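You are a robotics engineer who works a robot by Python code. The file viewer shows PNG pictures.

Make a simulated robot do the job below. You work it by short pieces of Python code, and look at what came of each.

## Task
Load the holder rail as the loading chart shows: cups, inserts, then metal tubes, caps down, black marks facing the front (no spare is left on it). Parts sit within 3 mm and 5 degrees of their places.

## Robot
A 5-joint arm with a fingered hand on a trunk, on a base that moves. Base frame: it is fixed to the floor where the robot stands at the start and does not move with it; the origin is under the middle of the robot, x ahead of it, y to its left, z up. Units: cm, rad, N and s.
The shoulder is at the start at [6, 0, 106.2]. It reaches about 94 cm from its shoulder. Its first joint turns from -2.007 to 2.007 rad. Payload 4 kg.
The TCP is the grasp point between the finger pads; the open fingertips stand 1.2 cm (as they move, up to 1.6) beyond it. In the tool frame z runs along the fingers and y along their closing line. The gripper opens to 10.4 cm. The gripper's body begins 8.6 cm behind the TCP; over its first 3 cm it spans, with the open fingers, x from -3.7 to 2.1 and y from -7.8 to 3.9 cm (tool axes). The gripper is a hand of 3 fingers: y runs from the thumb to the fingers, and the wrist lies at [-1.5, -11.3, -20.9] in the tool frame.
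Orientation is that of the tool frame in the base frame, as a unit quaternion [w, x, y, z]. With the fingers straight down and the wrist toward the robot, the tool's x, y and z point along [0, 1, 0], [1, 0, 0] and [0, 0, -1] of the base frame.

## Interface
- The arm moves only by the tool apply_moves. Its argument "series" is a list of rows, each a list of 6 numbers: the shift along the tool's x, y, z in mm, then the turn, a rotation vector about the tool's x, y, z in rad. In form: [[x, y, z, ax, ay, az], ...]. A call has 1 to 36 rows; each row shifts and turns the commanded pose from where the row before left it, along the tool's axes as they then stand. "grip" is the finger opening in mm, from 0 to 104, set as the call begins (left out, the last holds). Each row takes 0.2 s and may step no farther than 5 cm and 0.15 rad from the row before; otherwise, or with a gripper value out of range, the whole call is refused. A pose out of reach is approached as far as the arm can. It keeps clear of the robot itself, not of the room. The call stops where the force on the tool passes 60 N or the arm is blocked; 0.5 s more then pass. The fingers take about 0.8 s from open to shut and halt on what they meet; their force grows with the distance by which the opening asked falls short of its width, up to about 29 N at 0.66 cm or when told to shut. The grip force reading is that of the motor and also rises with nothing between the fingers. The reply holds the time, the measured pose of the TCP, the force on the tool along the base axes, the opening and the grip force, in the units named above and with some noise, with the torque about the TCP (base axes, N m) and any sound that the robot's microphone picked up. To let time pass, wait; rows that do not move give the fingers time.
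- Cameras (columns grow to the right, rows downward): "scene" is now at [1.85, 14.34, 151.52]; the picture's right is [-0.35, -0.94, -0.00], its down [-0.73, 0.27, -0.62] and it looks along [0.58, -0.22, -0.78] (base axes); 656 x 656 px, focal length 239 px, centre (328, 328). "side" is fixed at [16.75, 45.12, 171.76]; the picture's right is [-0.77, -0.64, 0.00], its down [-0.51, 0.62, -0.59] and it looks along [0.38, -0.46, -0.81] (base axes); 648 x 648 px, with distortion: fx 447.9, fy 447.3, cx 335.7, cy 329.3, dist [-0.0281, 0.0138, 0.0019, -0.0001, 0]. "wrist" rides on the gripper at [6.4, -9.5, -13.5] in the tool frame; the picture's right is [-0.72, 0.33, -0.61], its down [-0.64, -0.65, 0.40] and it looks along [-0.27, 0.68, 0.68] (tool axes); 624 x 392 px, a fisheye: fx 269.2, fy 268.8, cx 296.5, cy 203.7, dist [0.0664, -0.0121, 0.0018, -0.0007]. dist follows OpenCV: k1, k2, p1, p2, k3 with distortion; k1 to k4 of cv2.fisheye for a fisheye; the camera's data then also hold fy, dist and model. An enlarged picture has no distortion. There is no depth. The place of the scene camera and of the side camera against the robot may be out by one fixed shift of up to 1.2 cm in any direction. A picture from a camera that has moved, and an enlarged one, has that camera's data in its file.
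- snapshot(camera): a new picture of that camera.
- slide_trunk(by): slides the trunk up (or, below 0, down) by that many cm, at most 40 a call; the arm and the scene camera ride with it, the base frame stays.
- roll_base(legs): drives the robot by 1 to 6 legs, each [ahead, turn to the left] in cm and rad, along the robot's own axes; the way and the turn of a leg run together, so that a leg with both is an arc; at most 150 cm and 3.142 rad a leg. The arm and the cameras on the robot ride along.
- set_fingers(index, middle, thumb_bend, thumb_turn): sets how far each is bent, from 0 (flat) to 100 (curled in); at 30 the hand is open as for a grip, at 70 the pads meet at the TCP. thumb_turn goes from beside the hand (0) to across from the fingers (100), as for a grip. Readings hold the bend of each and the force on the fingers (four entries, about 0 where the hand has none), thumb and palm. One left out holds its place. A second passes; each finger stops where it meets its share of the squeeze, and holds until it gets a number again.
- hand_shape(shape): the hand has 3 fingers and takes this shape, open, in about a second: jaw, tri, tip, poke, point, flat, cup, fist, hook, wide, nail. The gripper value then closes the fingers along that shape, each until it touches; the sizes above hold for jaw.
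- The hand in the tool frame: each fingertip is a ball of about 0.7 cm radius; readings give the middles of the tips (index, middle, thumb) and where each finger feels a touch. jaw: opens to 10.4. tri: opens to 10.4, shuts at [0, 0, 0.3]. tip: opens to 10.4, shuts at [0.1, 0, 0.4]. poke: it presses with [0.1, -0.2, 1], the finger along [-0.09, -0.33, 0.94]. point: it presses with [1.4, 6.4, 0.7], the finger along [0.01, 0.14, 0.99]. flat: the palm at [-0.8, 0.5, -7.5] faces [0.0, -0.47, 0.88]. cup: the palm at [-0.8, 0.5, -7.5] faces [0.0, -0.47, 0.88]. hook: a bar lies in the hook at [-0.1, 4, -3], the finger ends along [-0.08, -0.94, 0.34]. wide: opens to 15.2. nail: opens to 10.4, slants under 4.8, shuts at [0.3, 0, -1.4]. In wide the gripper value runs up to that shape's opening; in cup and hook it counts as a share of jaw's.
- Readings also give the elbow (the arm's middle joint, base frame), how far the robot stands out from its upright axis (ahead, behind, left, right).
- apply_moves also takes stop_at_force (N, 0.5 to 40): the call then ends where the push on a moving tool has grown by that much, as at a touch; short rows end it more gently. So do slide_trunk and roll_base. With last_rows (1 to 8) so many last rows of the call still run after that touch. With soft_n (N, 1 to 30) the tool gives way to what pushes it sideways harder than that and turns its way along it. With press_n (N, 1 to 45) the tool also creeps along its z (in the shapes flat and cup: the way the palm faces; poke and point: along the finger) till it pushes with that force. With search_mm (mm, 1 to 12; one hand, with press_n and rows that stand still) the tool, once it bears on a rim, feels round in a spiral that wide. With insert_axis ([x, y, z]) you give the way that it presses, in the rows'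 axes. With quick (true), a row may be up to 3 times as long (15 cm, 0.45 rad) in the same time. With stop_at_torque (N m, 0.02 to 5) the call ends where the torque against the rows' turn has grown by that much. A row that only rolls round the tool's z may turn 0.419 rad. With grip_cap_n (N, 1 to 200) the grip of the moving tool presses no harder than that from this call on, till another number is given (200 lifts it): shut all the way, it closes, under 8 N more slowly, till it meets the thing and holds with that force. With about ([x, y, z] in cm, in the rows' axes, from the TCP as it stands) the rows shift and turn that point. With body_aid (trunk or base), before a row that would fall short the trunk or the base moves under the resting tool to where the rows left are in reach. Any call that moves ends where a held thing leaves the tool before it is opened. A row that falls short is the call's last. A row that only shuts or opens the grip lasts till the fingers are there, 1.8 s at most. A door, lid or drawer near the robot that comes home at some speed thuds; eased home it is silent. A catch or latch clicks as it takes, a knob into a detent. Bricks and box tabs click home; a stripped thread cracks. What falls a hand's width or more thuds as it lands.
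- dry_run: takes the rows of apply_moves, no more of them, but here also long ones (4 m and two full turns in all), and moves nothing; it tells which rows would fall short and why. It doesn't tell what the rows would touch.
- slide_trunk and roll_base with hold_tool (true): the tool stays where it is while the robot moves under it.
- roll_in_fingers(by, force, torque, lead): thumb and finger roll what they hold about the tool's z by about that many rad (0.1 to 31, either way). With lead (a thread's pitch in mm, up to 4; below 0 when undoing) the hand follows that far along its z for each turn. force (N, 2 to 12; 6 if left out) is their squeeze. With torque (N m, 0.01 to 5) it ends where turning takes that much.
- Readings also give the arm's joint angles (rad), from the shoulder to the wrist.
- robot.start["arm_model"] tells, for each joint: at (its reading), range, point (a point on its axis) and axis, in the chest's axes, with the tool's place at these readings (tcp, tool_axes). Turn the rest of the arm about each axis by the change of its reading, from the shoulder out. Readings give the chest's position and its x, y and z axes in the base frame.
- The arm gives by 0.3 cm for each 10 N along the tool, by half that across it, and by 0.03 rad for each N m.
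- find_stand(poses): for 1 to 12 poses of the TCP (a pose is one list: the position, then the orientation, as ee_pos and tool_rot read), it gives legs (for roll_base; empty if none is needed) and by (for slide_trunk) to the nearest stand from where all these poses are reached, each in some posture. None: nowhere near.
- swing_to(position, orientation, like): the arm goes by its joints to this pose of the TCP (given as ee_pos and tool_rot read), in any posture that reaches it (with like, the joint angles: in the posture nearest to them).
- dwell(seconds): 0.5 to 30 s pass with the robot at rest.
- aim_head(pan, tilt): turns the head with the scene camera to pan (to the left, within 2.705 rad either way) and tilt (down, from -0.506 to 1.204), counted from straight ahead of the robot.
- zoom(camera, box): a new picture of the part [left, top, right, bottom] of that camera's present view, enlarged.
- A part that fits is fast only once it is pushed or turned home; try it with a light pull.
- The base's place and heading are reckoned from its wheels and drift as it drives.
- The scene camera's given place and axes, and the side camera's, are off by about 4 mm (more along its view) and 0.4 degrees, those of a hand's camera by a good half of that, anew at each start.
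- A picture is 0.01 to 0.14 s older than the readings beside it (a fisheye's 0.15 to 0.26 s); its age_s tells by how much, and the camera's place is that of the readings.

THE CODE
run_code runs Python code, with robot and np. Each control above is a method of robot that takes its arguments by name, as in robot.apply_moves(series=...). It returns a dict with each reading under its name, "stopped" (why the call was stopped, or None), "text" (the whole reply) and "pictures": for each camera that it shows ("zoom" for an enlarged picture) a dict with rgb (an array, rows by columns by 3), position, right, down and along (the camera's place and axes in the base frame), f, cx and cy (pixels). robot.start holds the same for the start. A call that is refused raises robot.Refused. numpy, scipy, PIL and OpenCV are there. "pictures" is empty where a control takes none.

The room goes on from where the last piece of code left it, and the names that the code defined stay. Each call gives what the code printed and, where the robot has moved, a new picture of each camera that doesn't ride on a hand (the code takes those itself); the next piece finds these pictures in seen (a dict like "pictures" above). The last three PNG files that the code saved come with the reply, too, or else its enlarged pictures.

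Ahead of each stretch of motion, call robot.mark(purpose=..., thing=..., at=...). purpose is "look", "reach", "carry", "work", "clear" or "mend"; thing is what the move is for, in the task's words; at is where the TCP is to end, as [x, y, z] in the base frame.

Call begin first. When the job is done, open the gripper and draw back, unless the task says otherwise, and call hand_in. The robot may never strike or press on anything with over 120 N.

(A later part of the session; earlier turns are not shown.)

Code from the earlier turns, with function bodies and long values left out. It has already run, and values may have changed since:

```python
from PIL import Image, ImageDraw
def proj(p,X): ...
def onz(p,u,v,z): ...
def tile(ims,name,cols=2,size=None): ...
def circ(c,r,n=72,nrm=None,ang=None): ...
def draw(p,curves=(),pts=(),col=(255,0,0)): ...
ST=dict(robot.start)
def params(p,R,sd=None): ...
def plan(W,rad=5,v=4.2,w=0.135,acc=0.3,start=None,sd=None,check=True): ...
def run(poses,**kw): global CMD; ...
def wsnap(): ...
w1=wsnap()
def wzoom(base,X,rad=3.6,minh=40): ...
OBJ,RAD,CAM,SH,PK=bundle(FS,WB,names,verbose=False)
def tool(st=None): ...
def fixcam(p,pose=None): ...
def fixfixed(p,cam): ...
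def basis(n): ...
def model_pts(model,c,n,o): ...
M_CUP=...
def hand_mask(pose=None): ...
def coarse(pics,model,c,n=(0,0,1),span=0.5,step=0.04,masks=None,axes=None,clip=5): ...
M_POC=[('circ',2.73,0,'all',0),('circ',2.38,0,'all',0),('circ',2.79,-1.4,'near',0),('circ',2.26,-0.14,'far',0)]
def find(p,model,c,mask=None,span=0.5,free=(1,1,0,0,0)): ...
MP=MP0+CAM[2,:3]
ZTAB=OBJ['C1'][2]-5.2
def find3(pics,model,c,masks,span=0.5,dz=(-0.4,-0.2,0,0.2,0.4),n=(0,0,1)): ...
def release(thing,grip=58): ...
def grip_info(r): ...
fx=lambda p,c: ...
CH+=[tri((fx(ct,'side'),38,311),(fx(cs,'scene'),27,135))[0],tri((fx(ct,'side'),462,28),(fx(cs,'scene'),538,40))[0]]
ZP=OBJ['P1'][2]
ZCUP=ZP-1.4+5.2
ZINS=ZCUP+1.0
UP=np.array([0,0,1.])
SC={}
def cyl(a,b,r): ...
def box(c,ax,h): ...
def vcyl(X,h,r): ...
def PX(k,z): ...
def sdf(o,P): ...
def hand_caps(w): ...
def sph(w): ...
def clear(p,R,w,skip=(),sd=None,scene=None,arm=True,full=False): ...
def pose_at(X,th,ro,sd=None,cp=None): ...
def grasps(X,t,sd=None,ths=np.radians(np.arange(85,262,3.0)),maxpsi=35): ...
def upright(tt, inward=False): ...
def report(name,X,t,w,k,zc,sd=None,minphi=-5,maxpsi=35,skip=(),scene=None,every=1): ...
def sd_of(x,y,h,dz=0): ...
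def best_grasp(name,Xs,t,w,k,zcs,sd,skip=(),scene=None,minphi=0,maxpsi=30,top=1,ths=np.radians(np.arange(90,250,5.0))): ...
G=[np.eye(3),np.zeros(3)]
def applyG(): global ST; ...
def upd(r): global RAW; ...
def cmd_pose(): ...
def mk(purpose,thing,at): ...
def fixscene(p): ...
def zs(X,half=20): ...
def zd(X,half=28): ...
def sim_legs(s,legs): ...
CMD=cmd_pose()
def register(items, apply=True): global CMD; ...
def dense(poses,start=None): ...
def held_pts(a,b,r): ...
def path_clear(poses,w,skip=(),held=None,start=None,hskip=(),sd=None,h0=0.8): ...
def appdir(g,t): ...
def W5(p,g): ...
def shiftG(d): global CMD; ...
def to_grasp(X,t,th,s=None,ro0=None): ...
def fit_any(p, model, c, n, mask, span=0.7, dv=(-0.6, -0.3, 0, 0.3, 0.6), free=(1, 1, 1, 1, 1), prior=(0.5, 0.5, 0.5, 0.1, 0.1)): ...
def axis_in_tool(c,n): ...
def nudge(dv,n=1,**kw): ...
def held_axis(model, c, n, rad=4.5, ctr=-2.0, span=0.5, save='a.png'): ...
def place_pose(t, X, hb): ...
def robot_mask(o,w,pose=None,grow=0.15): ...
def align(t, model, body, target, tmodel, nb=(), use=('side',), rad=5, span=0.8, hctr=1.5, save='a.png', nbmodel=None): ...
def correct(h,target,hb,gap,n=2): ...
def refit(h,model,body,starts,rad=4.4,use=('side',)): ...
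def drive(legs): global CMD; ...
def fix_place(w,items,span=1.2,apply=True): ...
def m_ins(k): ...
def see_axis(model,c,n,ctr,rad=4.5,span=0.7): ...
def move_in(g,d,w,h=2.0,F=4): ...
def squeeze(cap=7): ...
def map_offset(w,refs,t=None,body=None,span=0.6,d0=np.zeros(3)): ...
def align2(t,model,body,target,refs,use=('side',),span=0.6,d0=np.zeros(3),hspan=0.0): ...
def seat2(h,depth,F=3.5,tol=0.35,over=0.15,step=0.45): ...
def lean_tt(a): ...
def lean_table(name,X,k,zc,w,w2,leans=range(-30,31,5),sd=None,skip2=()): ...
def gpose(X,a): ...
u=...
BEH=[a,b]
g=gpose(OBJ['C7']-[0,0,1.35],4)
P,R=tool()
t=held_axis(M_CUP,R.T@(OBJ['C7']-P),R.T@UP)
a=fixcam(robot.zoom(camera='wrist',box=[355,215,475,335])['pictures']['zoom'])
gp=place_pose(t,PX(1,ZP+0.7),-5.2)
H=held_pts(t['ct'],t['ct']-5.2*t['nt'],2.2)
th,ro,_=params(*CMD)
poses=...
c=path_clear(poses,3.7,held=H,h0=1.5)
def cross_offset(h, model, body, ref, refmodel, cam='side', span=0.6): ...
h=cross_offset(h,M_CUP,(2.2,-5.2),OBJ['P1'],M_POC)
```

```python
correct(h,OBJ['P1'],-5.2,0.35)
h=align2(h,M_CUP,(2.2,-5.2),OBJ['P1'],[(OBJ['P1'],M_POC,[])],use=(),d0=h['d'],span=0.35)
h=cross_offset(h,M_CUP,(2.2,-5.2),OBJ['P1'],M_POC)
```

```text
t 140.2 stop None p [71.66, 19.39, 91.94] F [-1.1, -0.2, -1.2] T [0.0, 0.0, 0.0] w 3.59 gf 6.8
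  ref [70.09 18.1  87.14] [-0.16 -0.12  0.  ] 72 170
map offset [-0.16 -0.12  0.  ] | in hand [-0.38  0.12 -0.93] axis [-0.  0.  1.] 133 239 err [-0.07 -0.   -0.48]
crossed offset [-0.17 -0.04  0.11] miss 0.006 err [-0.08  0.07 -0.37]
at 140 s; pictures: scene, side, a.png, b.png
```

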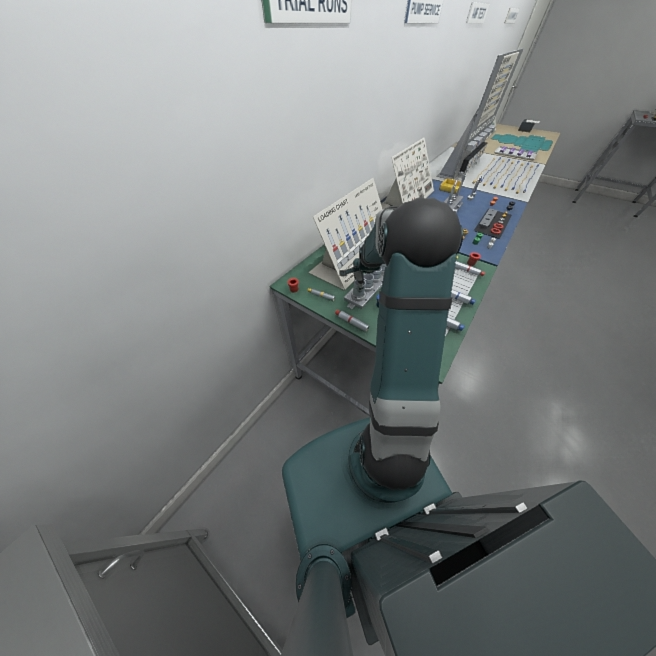

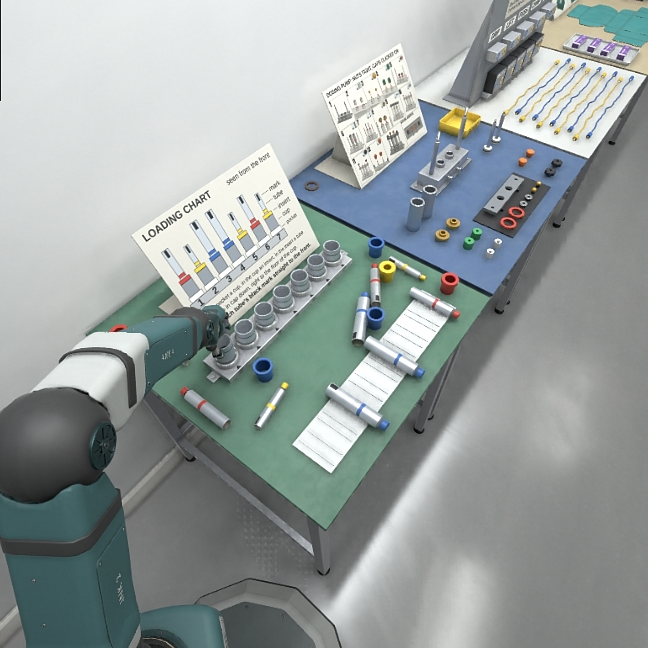

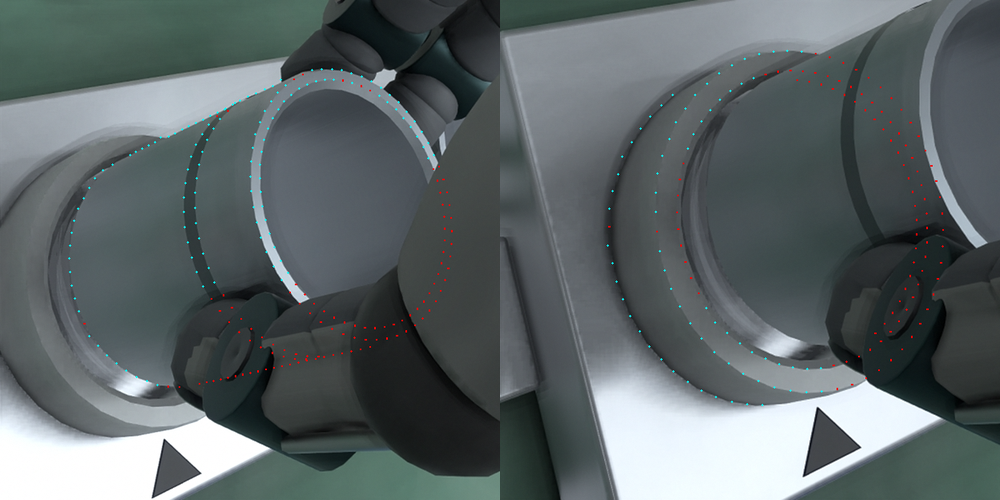

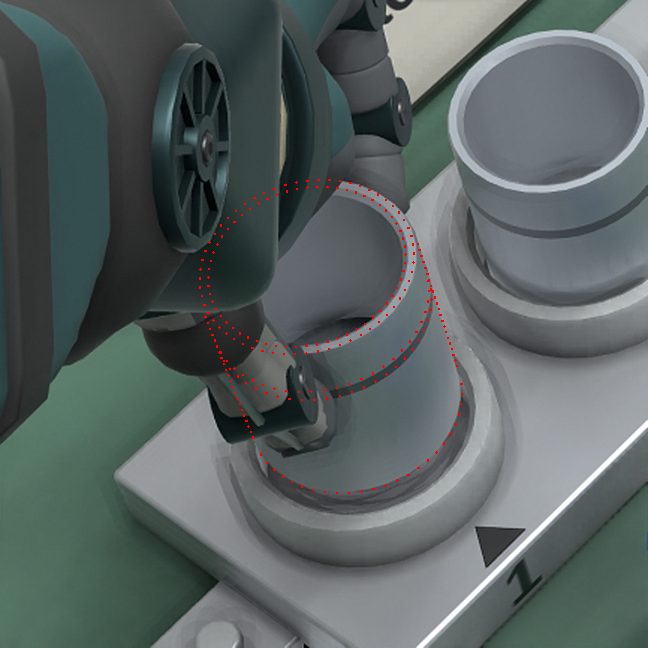

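```python
h['err'][1]=0.04;h['err'][2]=-0.42
seat2(h,1.4);shiftG(-h['d']*[1,1,0])
release('cup in pocket 1',52);SC['cup1']=vcyl(PX(1,ZCUP),5.2,2.2)
for i,yy in enumerate((9.7,-16.6)):
    # the chart's two struts, as a few thin bars
    x0=93.8+0.05*(9.7-yy)
    for j,f in enumerate(np.linspace(0,1,4)): SC['strut%d%d'%(i,j)]=cyl([x0-12*f,yy,ZTAB],[90.5+0.05*(9.7-yy)-7*f,yy,107.5-12*f],0.3)
lean_table('IR1',OBJ['IR1']-[0,0,0.5],1,ZINS-0.5,5.5,5.2,leans=range(-45,16,5))
for a in(-45,-35,-25,-15):
    g=gpose(OBJ['IR1']+[0,0,3],a);cam=dict(w1);cam=fixcam(cam,(g['p'],g['R']));print(a,cam['position'],proj(cam,[[101,0,88],[102,-12,88],[102,-22,88]]).ravel())
```

```text
t 141.5 stop None p [71.59, 19.46, 90.13] F [0.5, -1.0, 0.7] T [0.02, 0.03, 0.05] w 3.55 gf 7.4
went down 1.83 of 1.82
[[0.64, 2.4, 0.42], [-1.06, 2.43, 0.37], [0.02, -2.78, 0.3]] [4.7, 2.1, 0.0, 0.0, 6.3, 0.0] [[0.5, 1.84, 0.39], [-0.82, 1.86, 0.43], [-0.12, -2.36, 0.31]]
t 142.6 stop None p [71.61, 19.55, 89.91] F [-0.2, 0.8, 0.0] T [0.0, 0.03, 0.03] w 5.17 gf 0.0
-45 [124.  59.] pick (2.53, 'table', (-1.1, 3.5, 0.4)) | place (0.83, 'cup2', (0.6, 3.3, 0.4))
-40 [128.  54.] pick (2.59, 'table', (-1.1, 3.5, 0.4)) | place (0.73, 'cup2', (-1.1, 3.5, 0.1))
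-35 [131.  49.] pick (2.65, 'table', (-1.1, 3.5, 0.4)) | place (0.61, 'cup2', (-1.1, 3.5, 0.1))
-30 [134.  44.] pick (2.72, 'table', (-1.1, 3.5, 0.4)) | place (0.49, 'cup2', (-1.2, 3.7, -0.2))
-25 [136.  38.] pick (2.79, 'table', (-1.1, 3.5, 0.4)) | place (0.38, 'cup2', (-1.1, 3.5, 0.1))
-20 [139.  31.] pick (2.86, 'table', (-1.1, 3.5, 0.4)) | place (0.31, 'cup2', (-1.1, 3.5, 0.1))
-15 [140.  24.] pick (2.93, 'table', (-1.1, 3.5, 0.4)) | place (0.3, 'cup2', (-1.1, 3.5, 0.1))
-10 [142.  16.] pick (3.01, 'table', (-1.1, 3.5, 0.4)) | place (0.36, 'cup2', (-1.1, 3.5, 0.1))
-5 [143.   8.] pick (3.09, 'table', (-1.1, 3.5, 0.4)) | place (0.51, 'cup2', (-1.1, 3.5, 0.1))
0 [143.   0.] pick (3.17, 'table', (0.6, 3.5, 0.4)) | place (0.74, 'cup2', (-1.1, 3.3, 0.4))
5 [143.  -8.] pick (3.1, 'table', (0.6, 3.5, 0.4)) | place (1.03, 'cup2', (-1.1, 3.3, 0.4))
10 [142. -16.] pick (3.03, 'table', (0.6, 3.5, 0.4)) | place (1.37, 'cup2', (-1.1, 3.3, 0.4))
15 [140. -24.] pick (2.96, 'table', (0.6, 3.5, 0.4)) | place (1.73, 'cup2', (-1.1, 3.3, 0.4))
-45 [ 86.26  37.87 105.79] [356.21 114.97 374.72  92.47 389.02  80.08]
-35 [ 87.9   37.93 106.48] [372.25 120.08 393.71 100.42 409.52  90.48]
-25 [ 89.15  38.29 106.7 ] [392.11 135.59 416.37 120.46 433.35 113.91]
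-15 [ 89.73  38.98 106.46] [411.04 165.02 437.17 156.31 454.57 154.13]
at 143 s; pictures: scene, side
```

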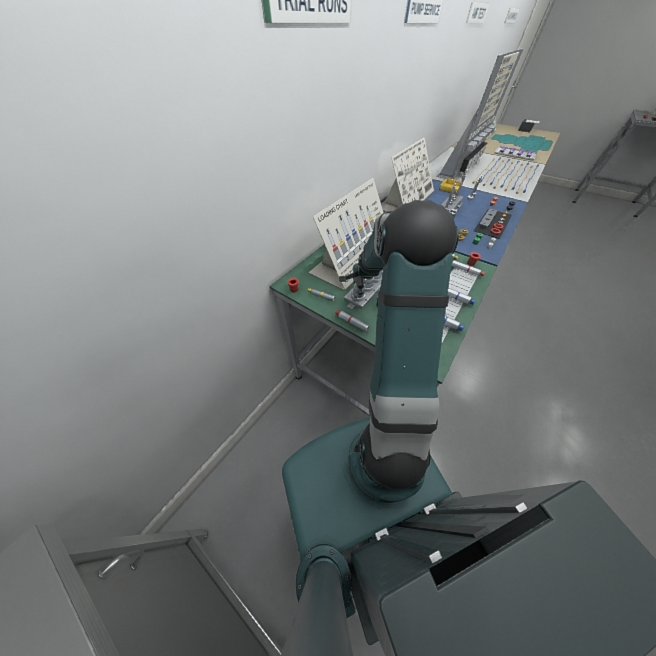

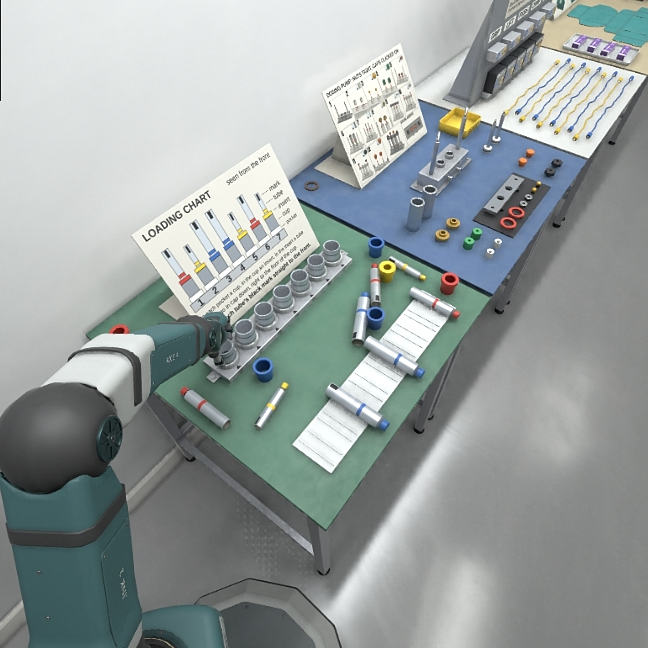

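```python
g=gpose([98.3,27.5,95],-35);th,ro,_=params(*CMD)
print(fixcam(dict(w1),(g['p'],g['R']))['position'],proj(fixcam(dict(w1),(g['p'],g['R'])),[[101,0,88],[102,-12,88],[102,-22,88]]).ravel())
poses=plan([[*(CMD[0]+[0,0,5.5]),th,ro],[80,27,96,th,0.3],W5(g['p'],g)],rad=[(3,5),8])
c=path_clear(poses,5.5)
if c>0.3:
    mk('look','yellow inserts behind the chart',g['p']);r=run(poses,grip=56)
    w=fixcam(wsnap());Image.fromarray(w['rgb']).resize((1248,784),Image.LANCZOS).save('w.png')
    a=fixcam(wzoom(w,[101,-4,88],9));Image.fromarray(a['rgb']).save('a.png');LOOK=[w,a,tool()]
```

```text
[ 92.54  35.54 110.18] [387.31 158.4  407.31 131.22 422.12 117.05]
12 rows; clearance [('cup2', (0.52, (-1.2, 3.8, -0.3), '1/37')), ('cup1', (0.54, (0.0, -3.5, 0.3), '1/37')), ('P1', (2.56, (0.6, 3.5, 0.4), '1/37')), ('P2', (2.7, (-1.1, 3.5, 0.4), '1/37')), ('chart', (2.93, (-1.5, 4.8, -3.7), '21/37')), ('wall', (2.93, (0.6, 3.5, 0.4), '37/37'))]
t 145.4 stop None p [99.69, 29.24, 95.45] F [-0.6, -0.7, 0.4] T [0.0, -0.01, 0.01] w 5.53 gf 0.1
at 145 s; pictures: scene, side, w.png, a.png
```

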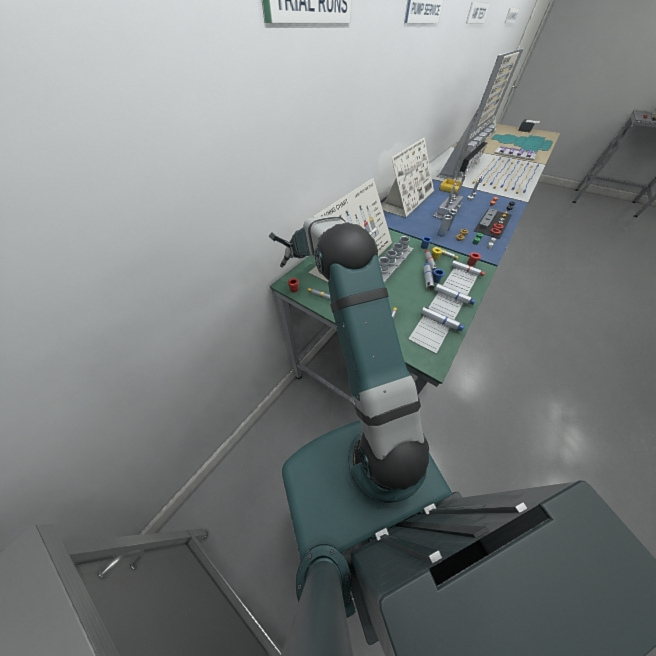

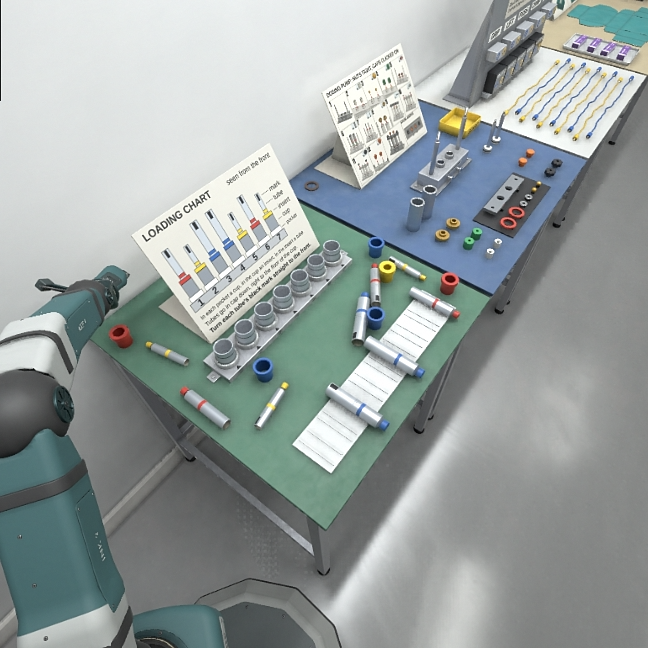

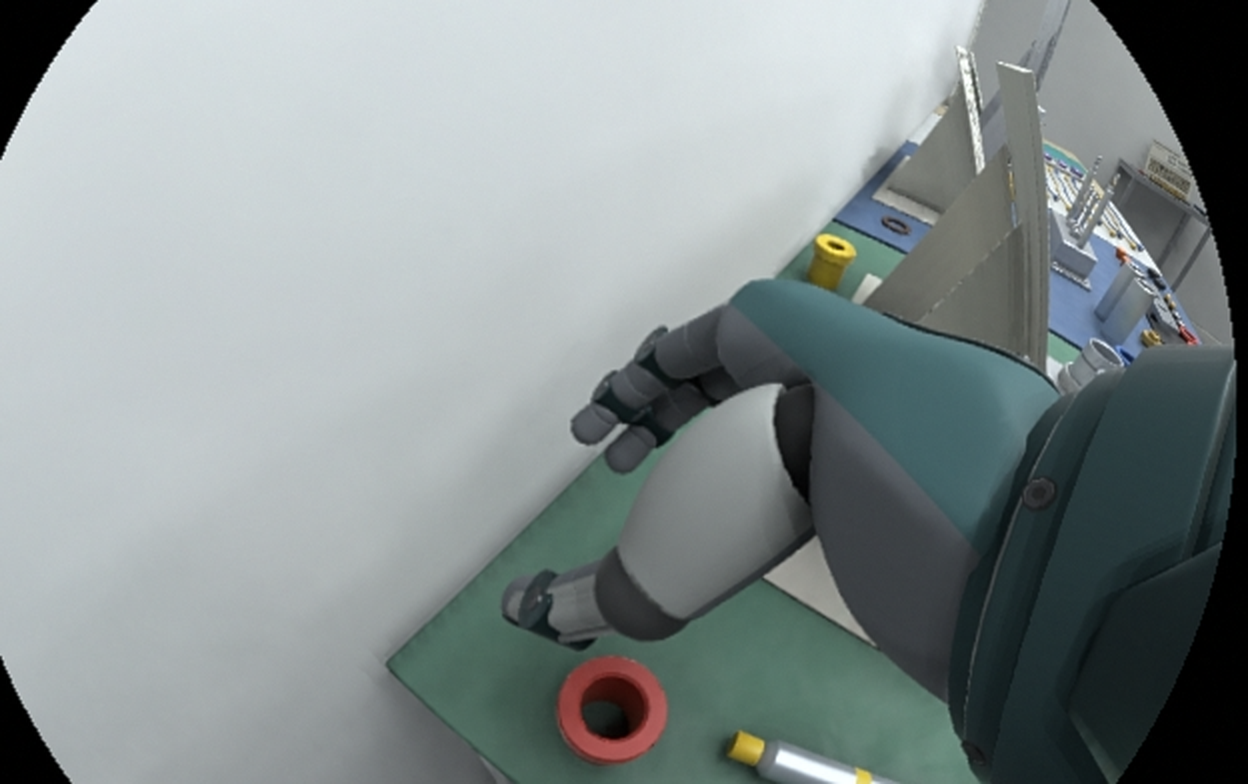

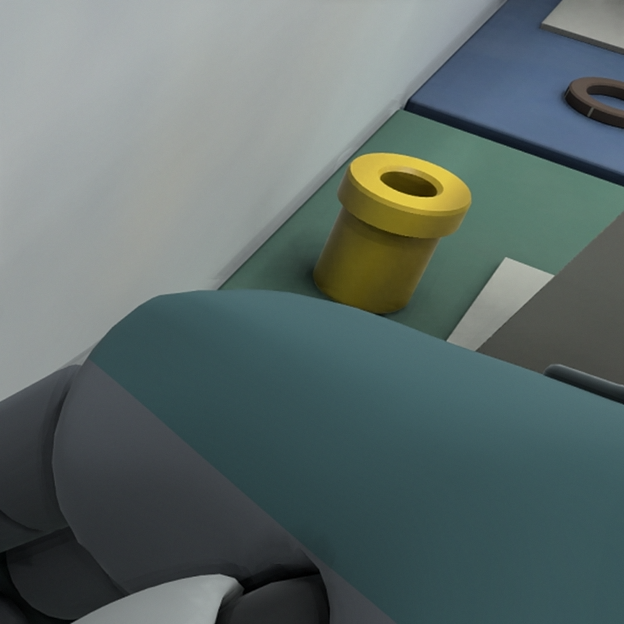

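```python
print('G',G[1],np.arctan2(G[0][1,0],G[0][0,0]))
q=fixcam(wzoom(w,OBJ['IR1']-[0,0,1],4));u=find3([q],m_ins('R'),OBJ['IR1'],[hand_mask()],span=0.8);print('IR1',u['c'],OBJ['IR1'],u['good'],u['tot'])
q2=zd(OBJ['IR1']-[0,0,2],24);u2=find(q2,m_ins('R'),OBJ['IR1']);print('IR1 side',u2['c'],u2['good']);OBJ['IR1']=u2['c'];dd=u['c']-u2['c'];print(dd)
X=onz(a,410,182,88.3+dd[2]);print(X)
q=fixcam(wzoom(w,X-[0,0,2],4,30));v=fit_any(q,m_ins('Y'),X,UP,None,span=0.6,dv=(-2,-1,0,1,2),free=(1,1,1,0,0),prior=(2,2,2,.1,.1));print('far yellow',v['c']-dd,v['good'],v['tot'])
o=q['position'];print('at the known height',o+(v['c']-o)*(88.3+dd[2]-o[2])/(v['c'][2]-o[2])-dd)
print('table corner',onz(w,194,332,ZTAB+dd[2])-dd,'far corner',onz(a,403,109,ZTAB+dd[2])-dd,'edge',onz(a,222,287,ZTAB+dd[2])-dd,'foot corner',onz(a,505,258,ZTAB+0.2+dd[2])-dd)
b=fixcam(robot.zoom(camera='wrist',box=[410,10,590,190])['pictures']['zoom'])
ims=[v['ims'][0],draw(b,[np.linspace(CH[2],CH[3],30)+dd,np.linspace(CH[0],CH[2],30)+dd,np.linspace(CH[1],CH[3],30)+dd]+[np.linspace(SC[k][1],SC[k][2],20)+dd for k in('strut00','strut10')])]
best=None
for xx in np.arange(100,103,0.1):
    for yy in np.arange(-7,4,0.2):
        c=np.array([xx,yy,88.3]);s=0
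        for p,pts,r,hh in((BEH[0],[(300,234),(282,224)],2.2,-1.0),(BEH[2],[(215,255),(225,278),(243,290)],1.8,-4.35)):
            uv=proj(p,circ(c+[0,0,hh],r,200));s+=sum(np.linalg.norm(uv-x,axis=1).min()**2 for x in pts)
        if best is None or s<best[0]: best=(s,c)
print('near yellow',best)
ims+=[draw(BEH[k],[model_pts(m_ins('Y'),best[1],UP,BEH[k]['position'])[0]]) for k in(0,2)]
tile(ims,'a.png')
```

```text
G [-1.74 -0.04 -0.08] -0.016504212935655245
IR1 [93.73 30.   88.33] [93.59 29.85 88.3 ] 165 215
IR1 side [93.54 29.94 88.3 ] 208
[0.19 0.06 0.03]
[101.72 -16.79  88.33]
far yellow [101.59 -17.22  88.18] 211 215
at the known height [101.54 -16.93  88.3 ]
table corner [103.03  34.71  83.92] far corner [106.29 -34.57  83.92] edge [105.36 -12.85  83.92] foot corner [ 98.13 -23.53  84.12]
near yellow (25.894746264918215, array([101.3,  -3.6,  88.3]))
at 145 s; pictures: a.png
```

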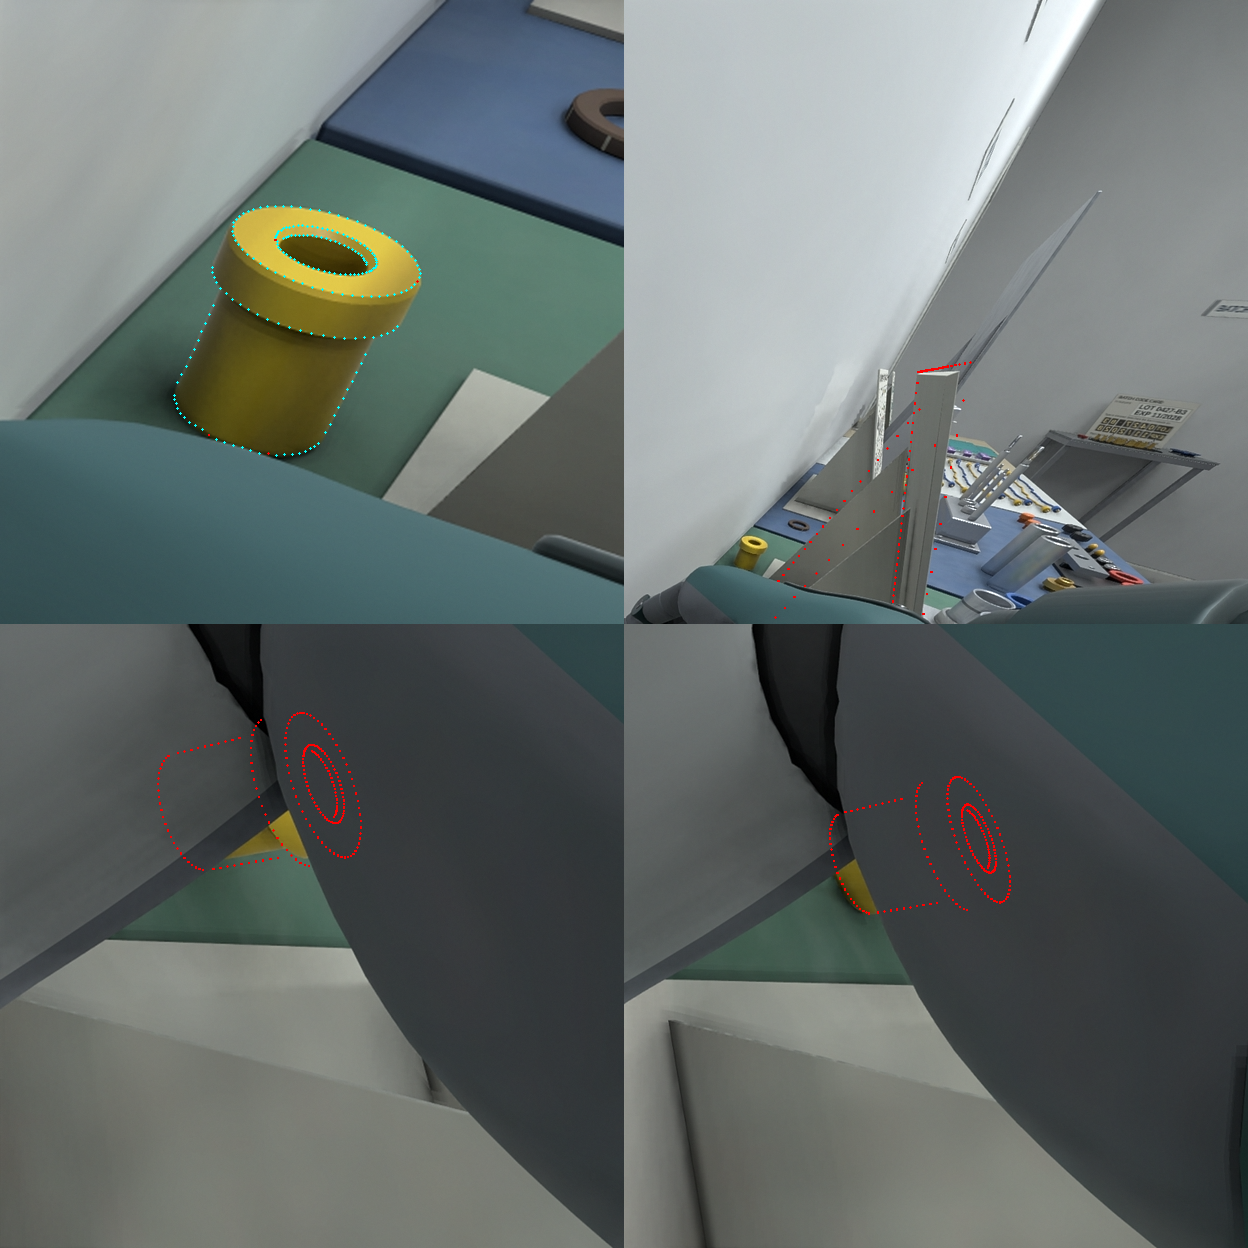

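```python
OBJ['YA']=np.array([101.35,-3.7,88.3]);OBJ['YB']=np.array([101.55,-16.95,88.3])
st1=fixcam(robot.zoom(camera='wrist',box=[420,15,570,165])['pictures']['zoom'])
fl=fixscene(robot.zoom(camera='scene',box=[230,320,350,440])['pictures']['zoom'])
sg=fixscene(robot.zoom(camera='scene',box=[250,0,370,120])['pictures']['zoom'])
sd_=fixfixed(robot.zoom(camera='side',box=[110,400,230,520])['pictures']['zoom'],'side')
tile([st1,fl,sg,sd_],'a.png')
```

```text
at 145 s; pictures: a.png
```

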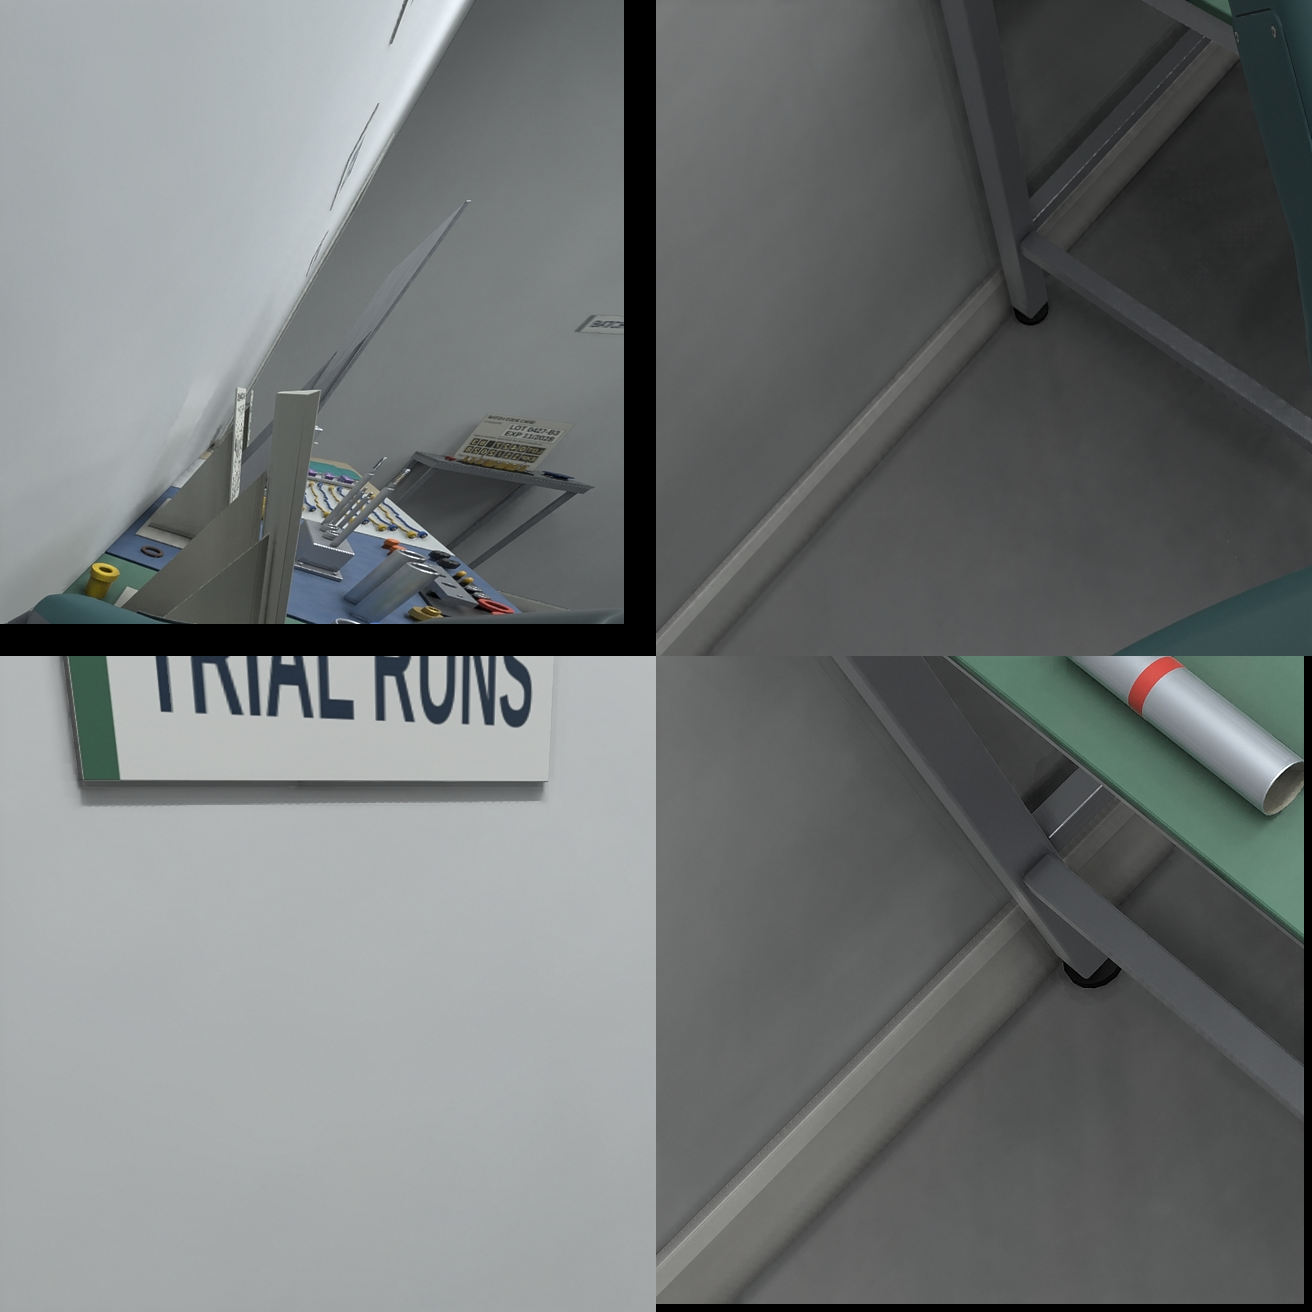

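```python
import inspect
sc=robot.snapshot(camera='scene')['pictures']['scene'];sdp=robot.snapshot(camera='side')['pictures']['side'];w=wsnap()
tile([sc,sdp],'a.png',2,800)
tile([w],'b.png',1,1248)
tile([st1,fl,sg,sd_],'c.png',2,700)
print(type(LOOK),type(BEH))
```

```text
<class 'list'> <class 'list'>
at 145 s; pictures: a.png, b.png, c.png
```

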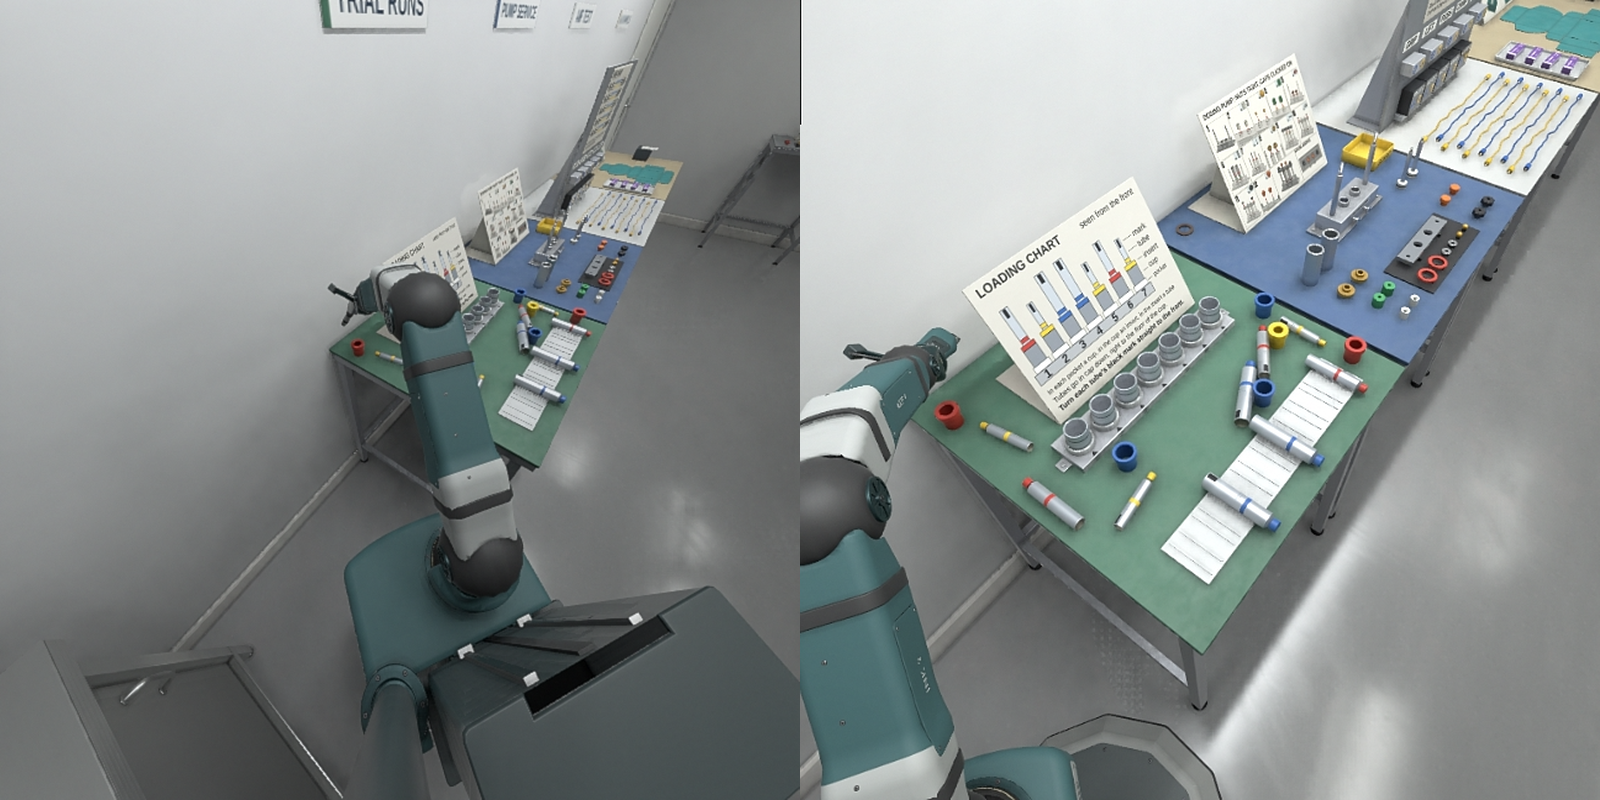

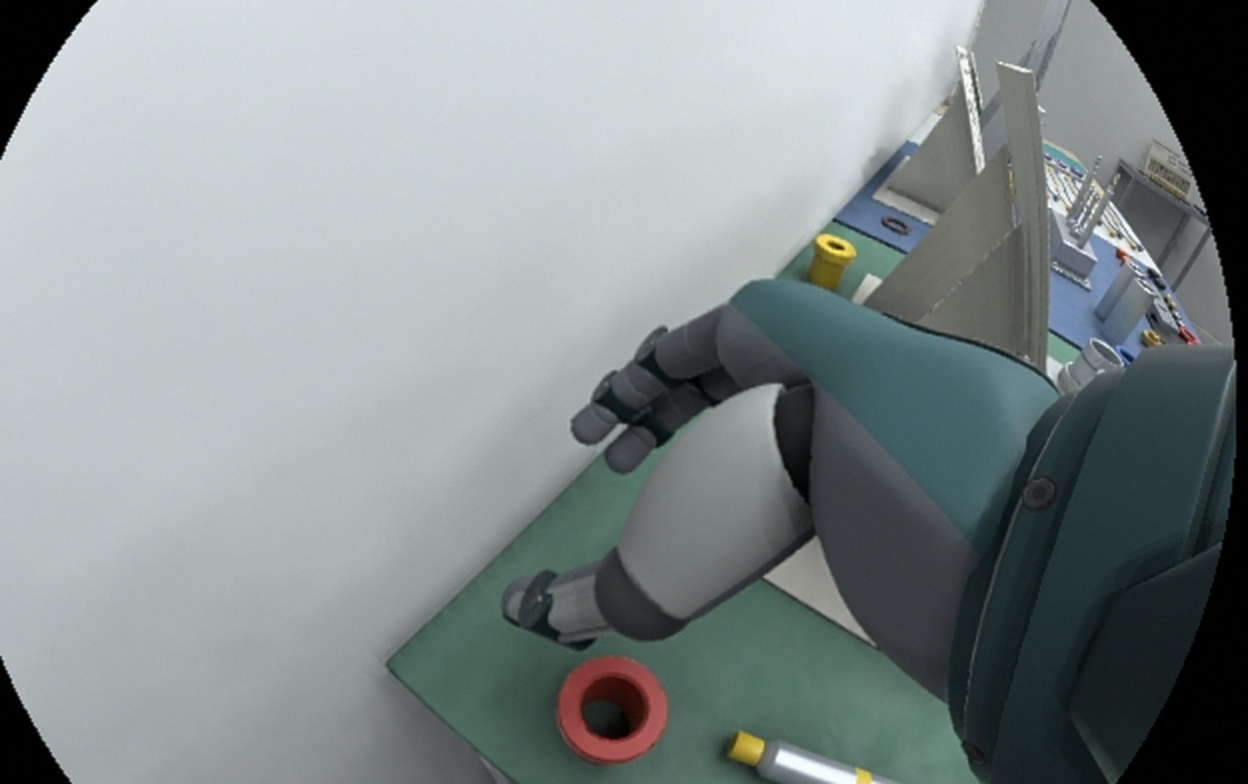

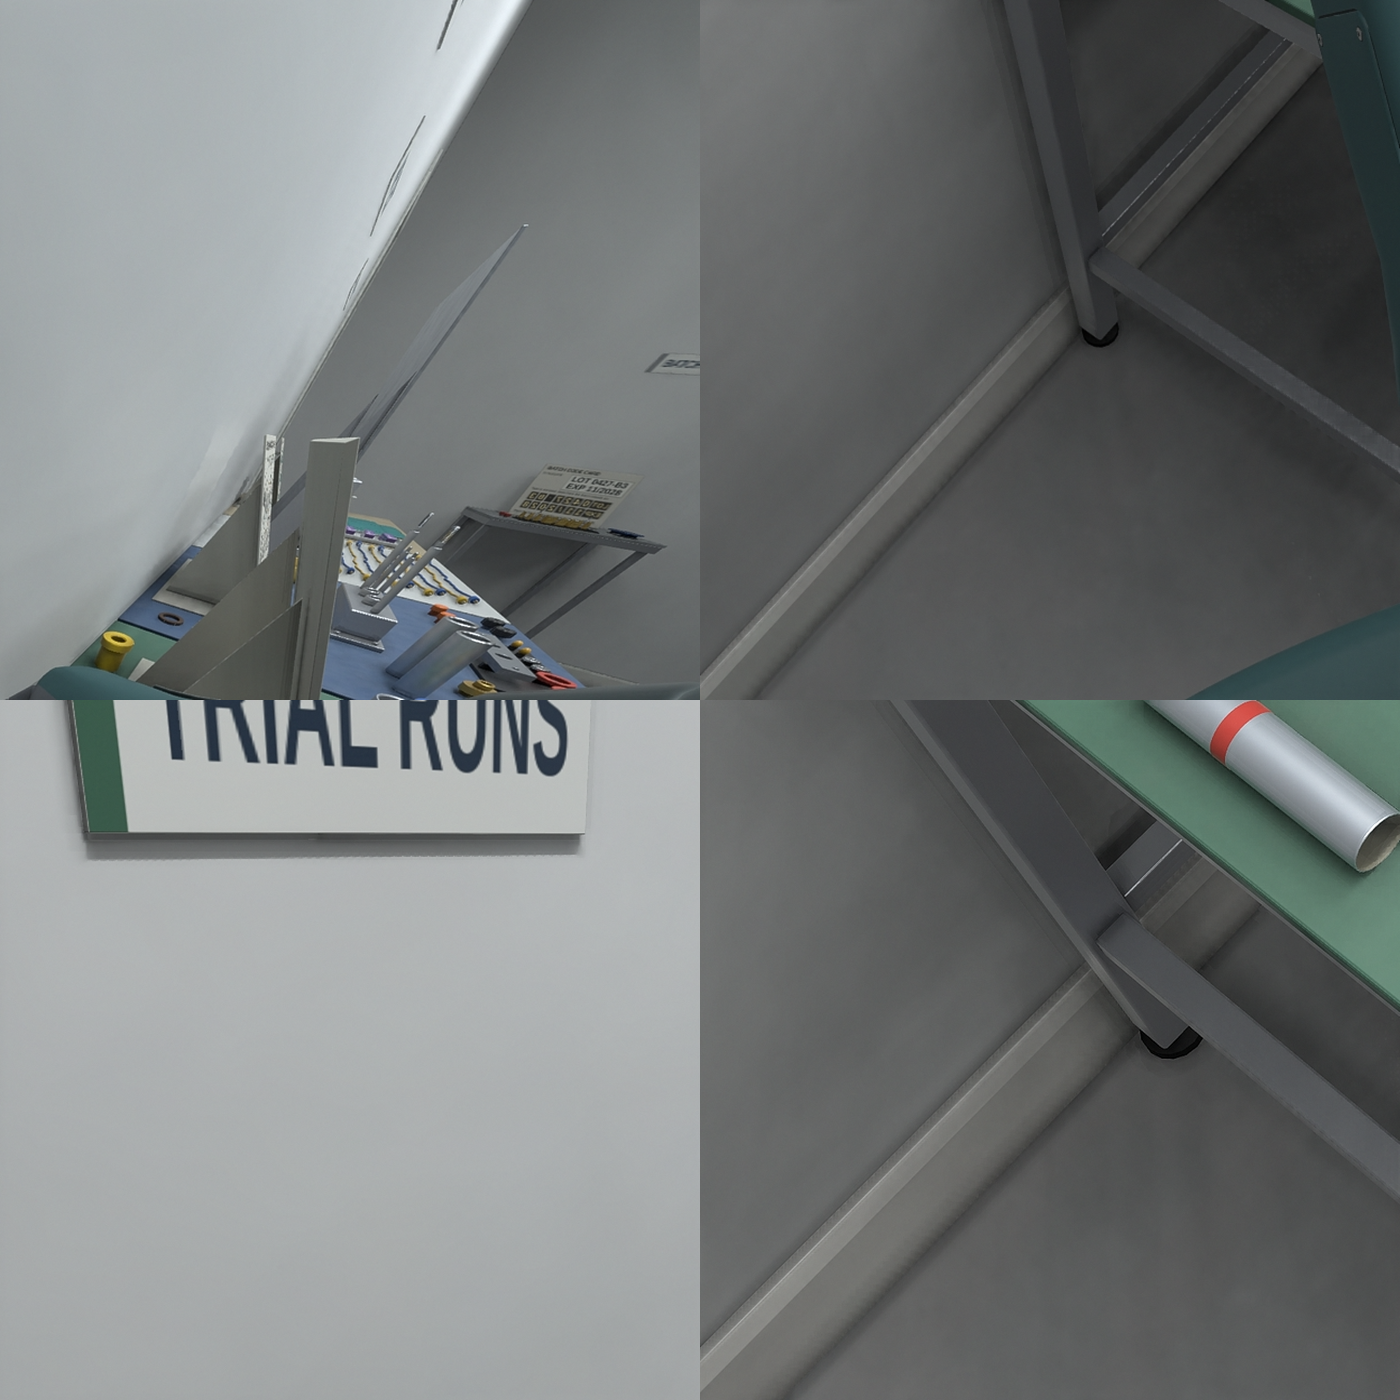

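```python
print(len(LOOK),len(BEH))
for l in LOOK+BEH:
    print(type(l), l.keys() if isinstance(l,dict) else len(l))
    if isinstance(l,dict) and 'rgb' in l: print(l['rgb'].shape,np.round(l['position'],1),l.get('model'))
print(OBJ)
```

```text
3 3
<class 'dict'> dict_keys(['position', 'right', 'down', 'along', 'f', 'cx', 'cy', 'fy', 'dist', 'model', 'age_s', 'rgb'])
(392, 624, 3) [ 92.6  35.7 110.1] fisheye
<class 'dict'> dict_keys(['position', 'right', 'down', 'along', 'f', 'cx', 'cy', 'age_s', 'rgb'])
(624, 624, 3) [ 92.6  35.7 110.1] None
<class 'tuple'> 2
<class 'dict'> dict_keys(['position', 'right', 'down', 'along', 'f', 'cx', 'cy', 'age_s', 'rgb'])
(624, 624, 3) [ 92.5  34.9 104.6] None
<class 'dict'> dict_keys(['position', 'right', 'down', 'along', 'f', 'cx', 'cy', 'age_s', 'rgb'])
(624, 624, 3) [ 92.5  34.9 104.6] None
<class 'dict'> dict_keys(['position', 'right', 'down', 'along', 'f', 'cx', 'cy', 'age_s', 'rgb'])
(624, 624, 3) [ 93.1  34.5 101.3] None
{'C1': array([61.43, 23.8 , 89.12]), 'C2': array([41.68, 27.03, 89.12]), 'C3': array([59.2 ,  8.81, 89.12]), 'C4': array([51.7 ,  8.63, 89.12]), 'C5': array([50.73,  0.92, 89.12]), 'C6': array([ 76.57, -31.17,  89.12]), 'C7': array([97.9 , 23.42, 89.12]), 'IR2': array([ 43.11, -33.34,  88.3 ]), 'IB1': array([61.23, 15.12, 88.3 ]), 'IB2': array([ 50.87, -12.25,  88.3 ]), 'IB3': array([ 65.46, -32.13,  88.3 ]), 'IY1': array([ 57.81, -26.51,  88.3 ]), 'P1': array([70.09, 18.1 , 87.14]), 'P2': array([70.43, 11.54, 87.14]), 'P3': array([70.76,  4.97, 87.14]), 'P4': array([71.09, -1.6 , 87.14]), 'P5': array([71.42, -8.17, 87.14]), 'P6': array([ 71.75, -14.74,  87.14]), 'P7': array([ 72.07, -21.31,  87.14]), 'IR1': array([93.54, 29.94, 88.3 ]), 'YA': array([101.35,  -3.7 ,  88.3 ]), 'YB': array([101.55, -16.95,  88.3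 ])}
at 145 s; pictures: none, as the robot has not moved
```

```python
tile([LOOK[0]],'a.png',1,1248)
tile([LOOK[1]]+BEH,'b.png',2,800)
```

```text
at 145 s; pictures: a.png, b.png
```

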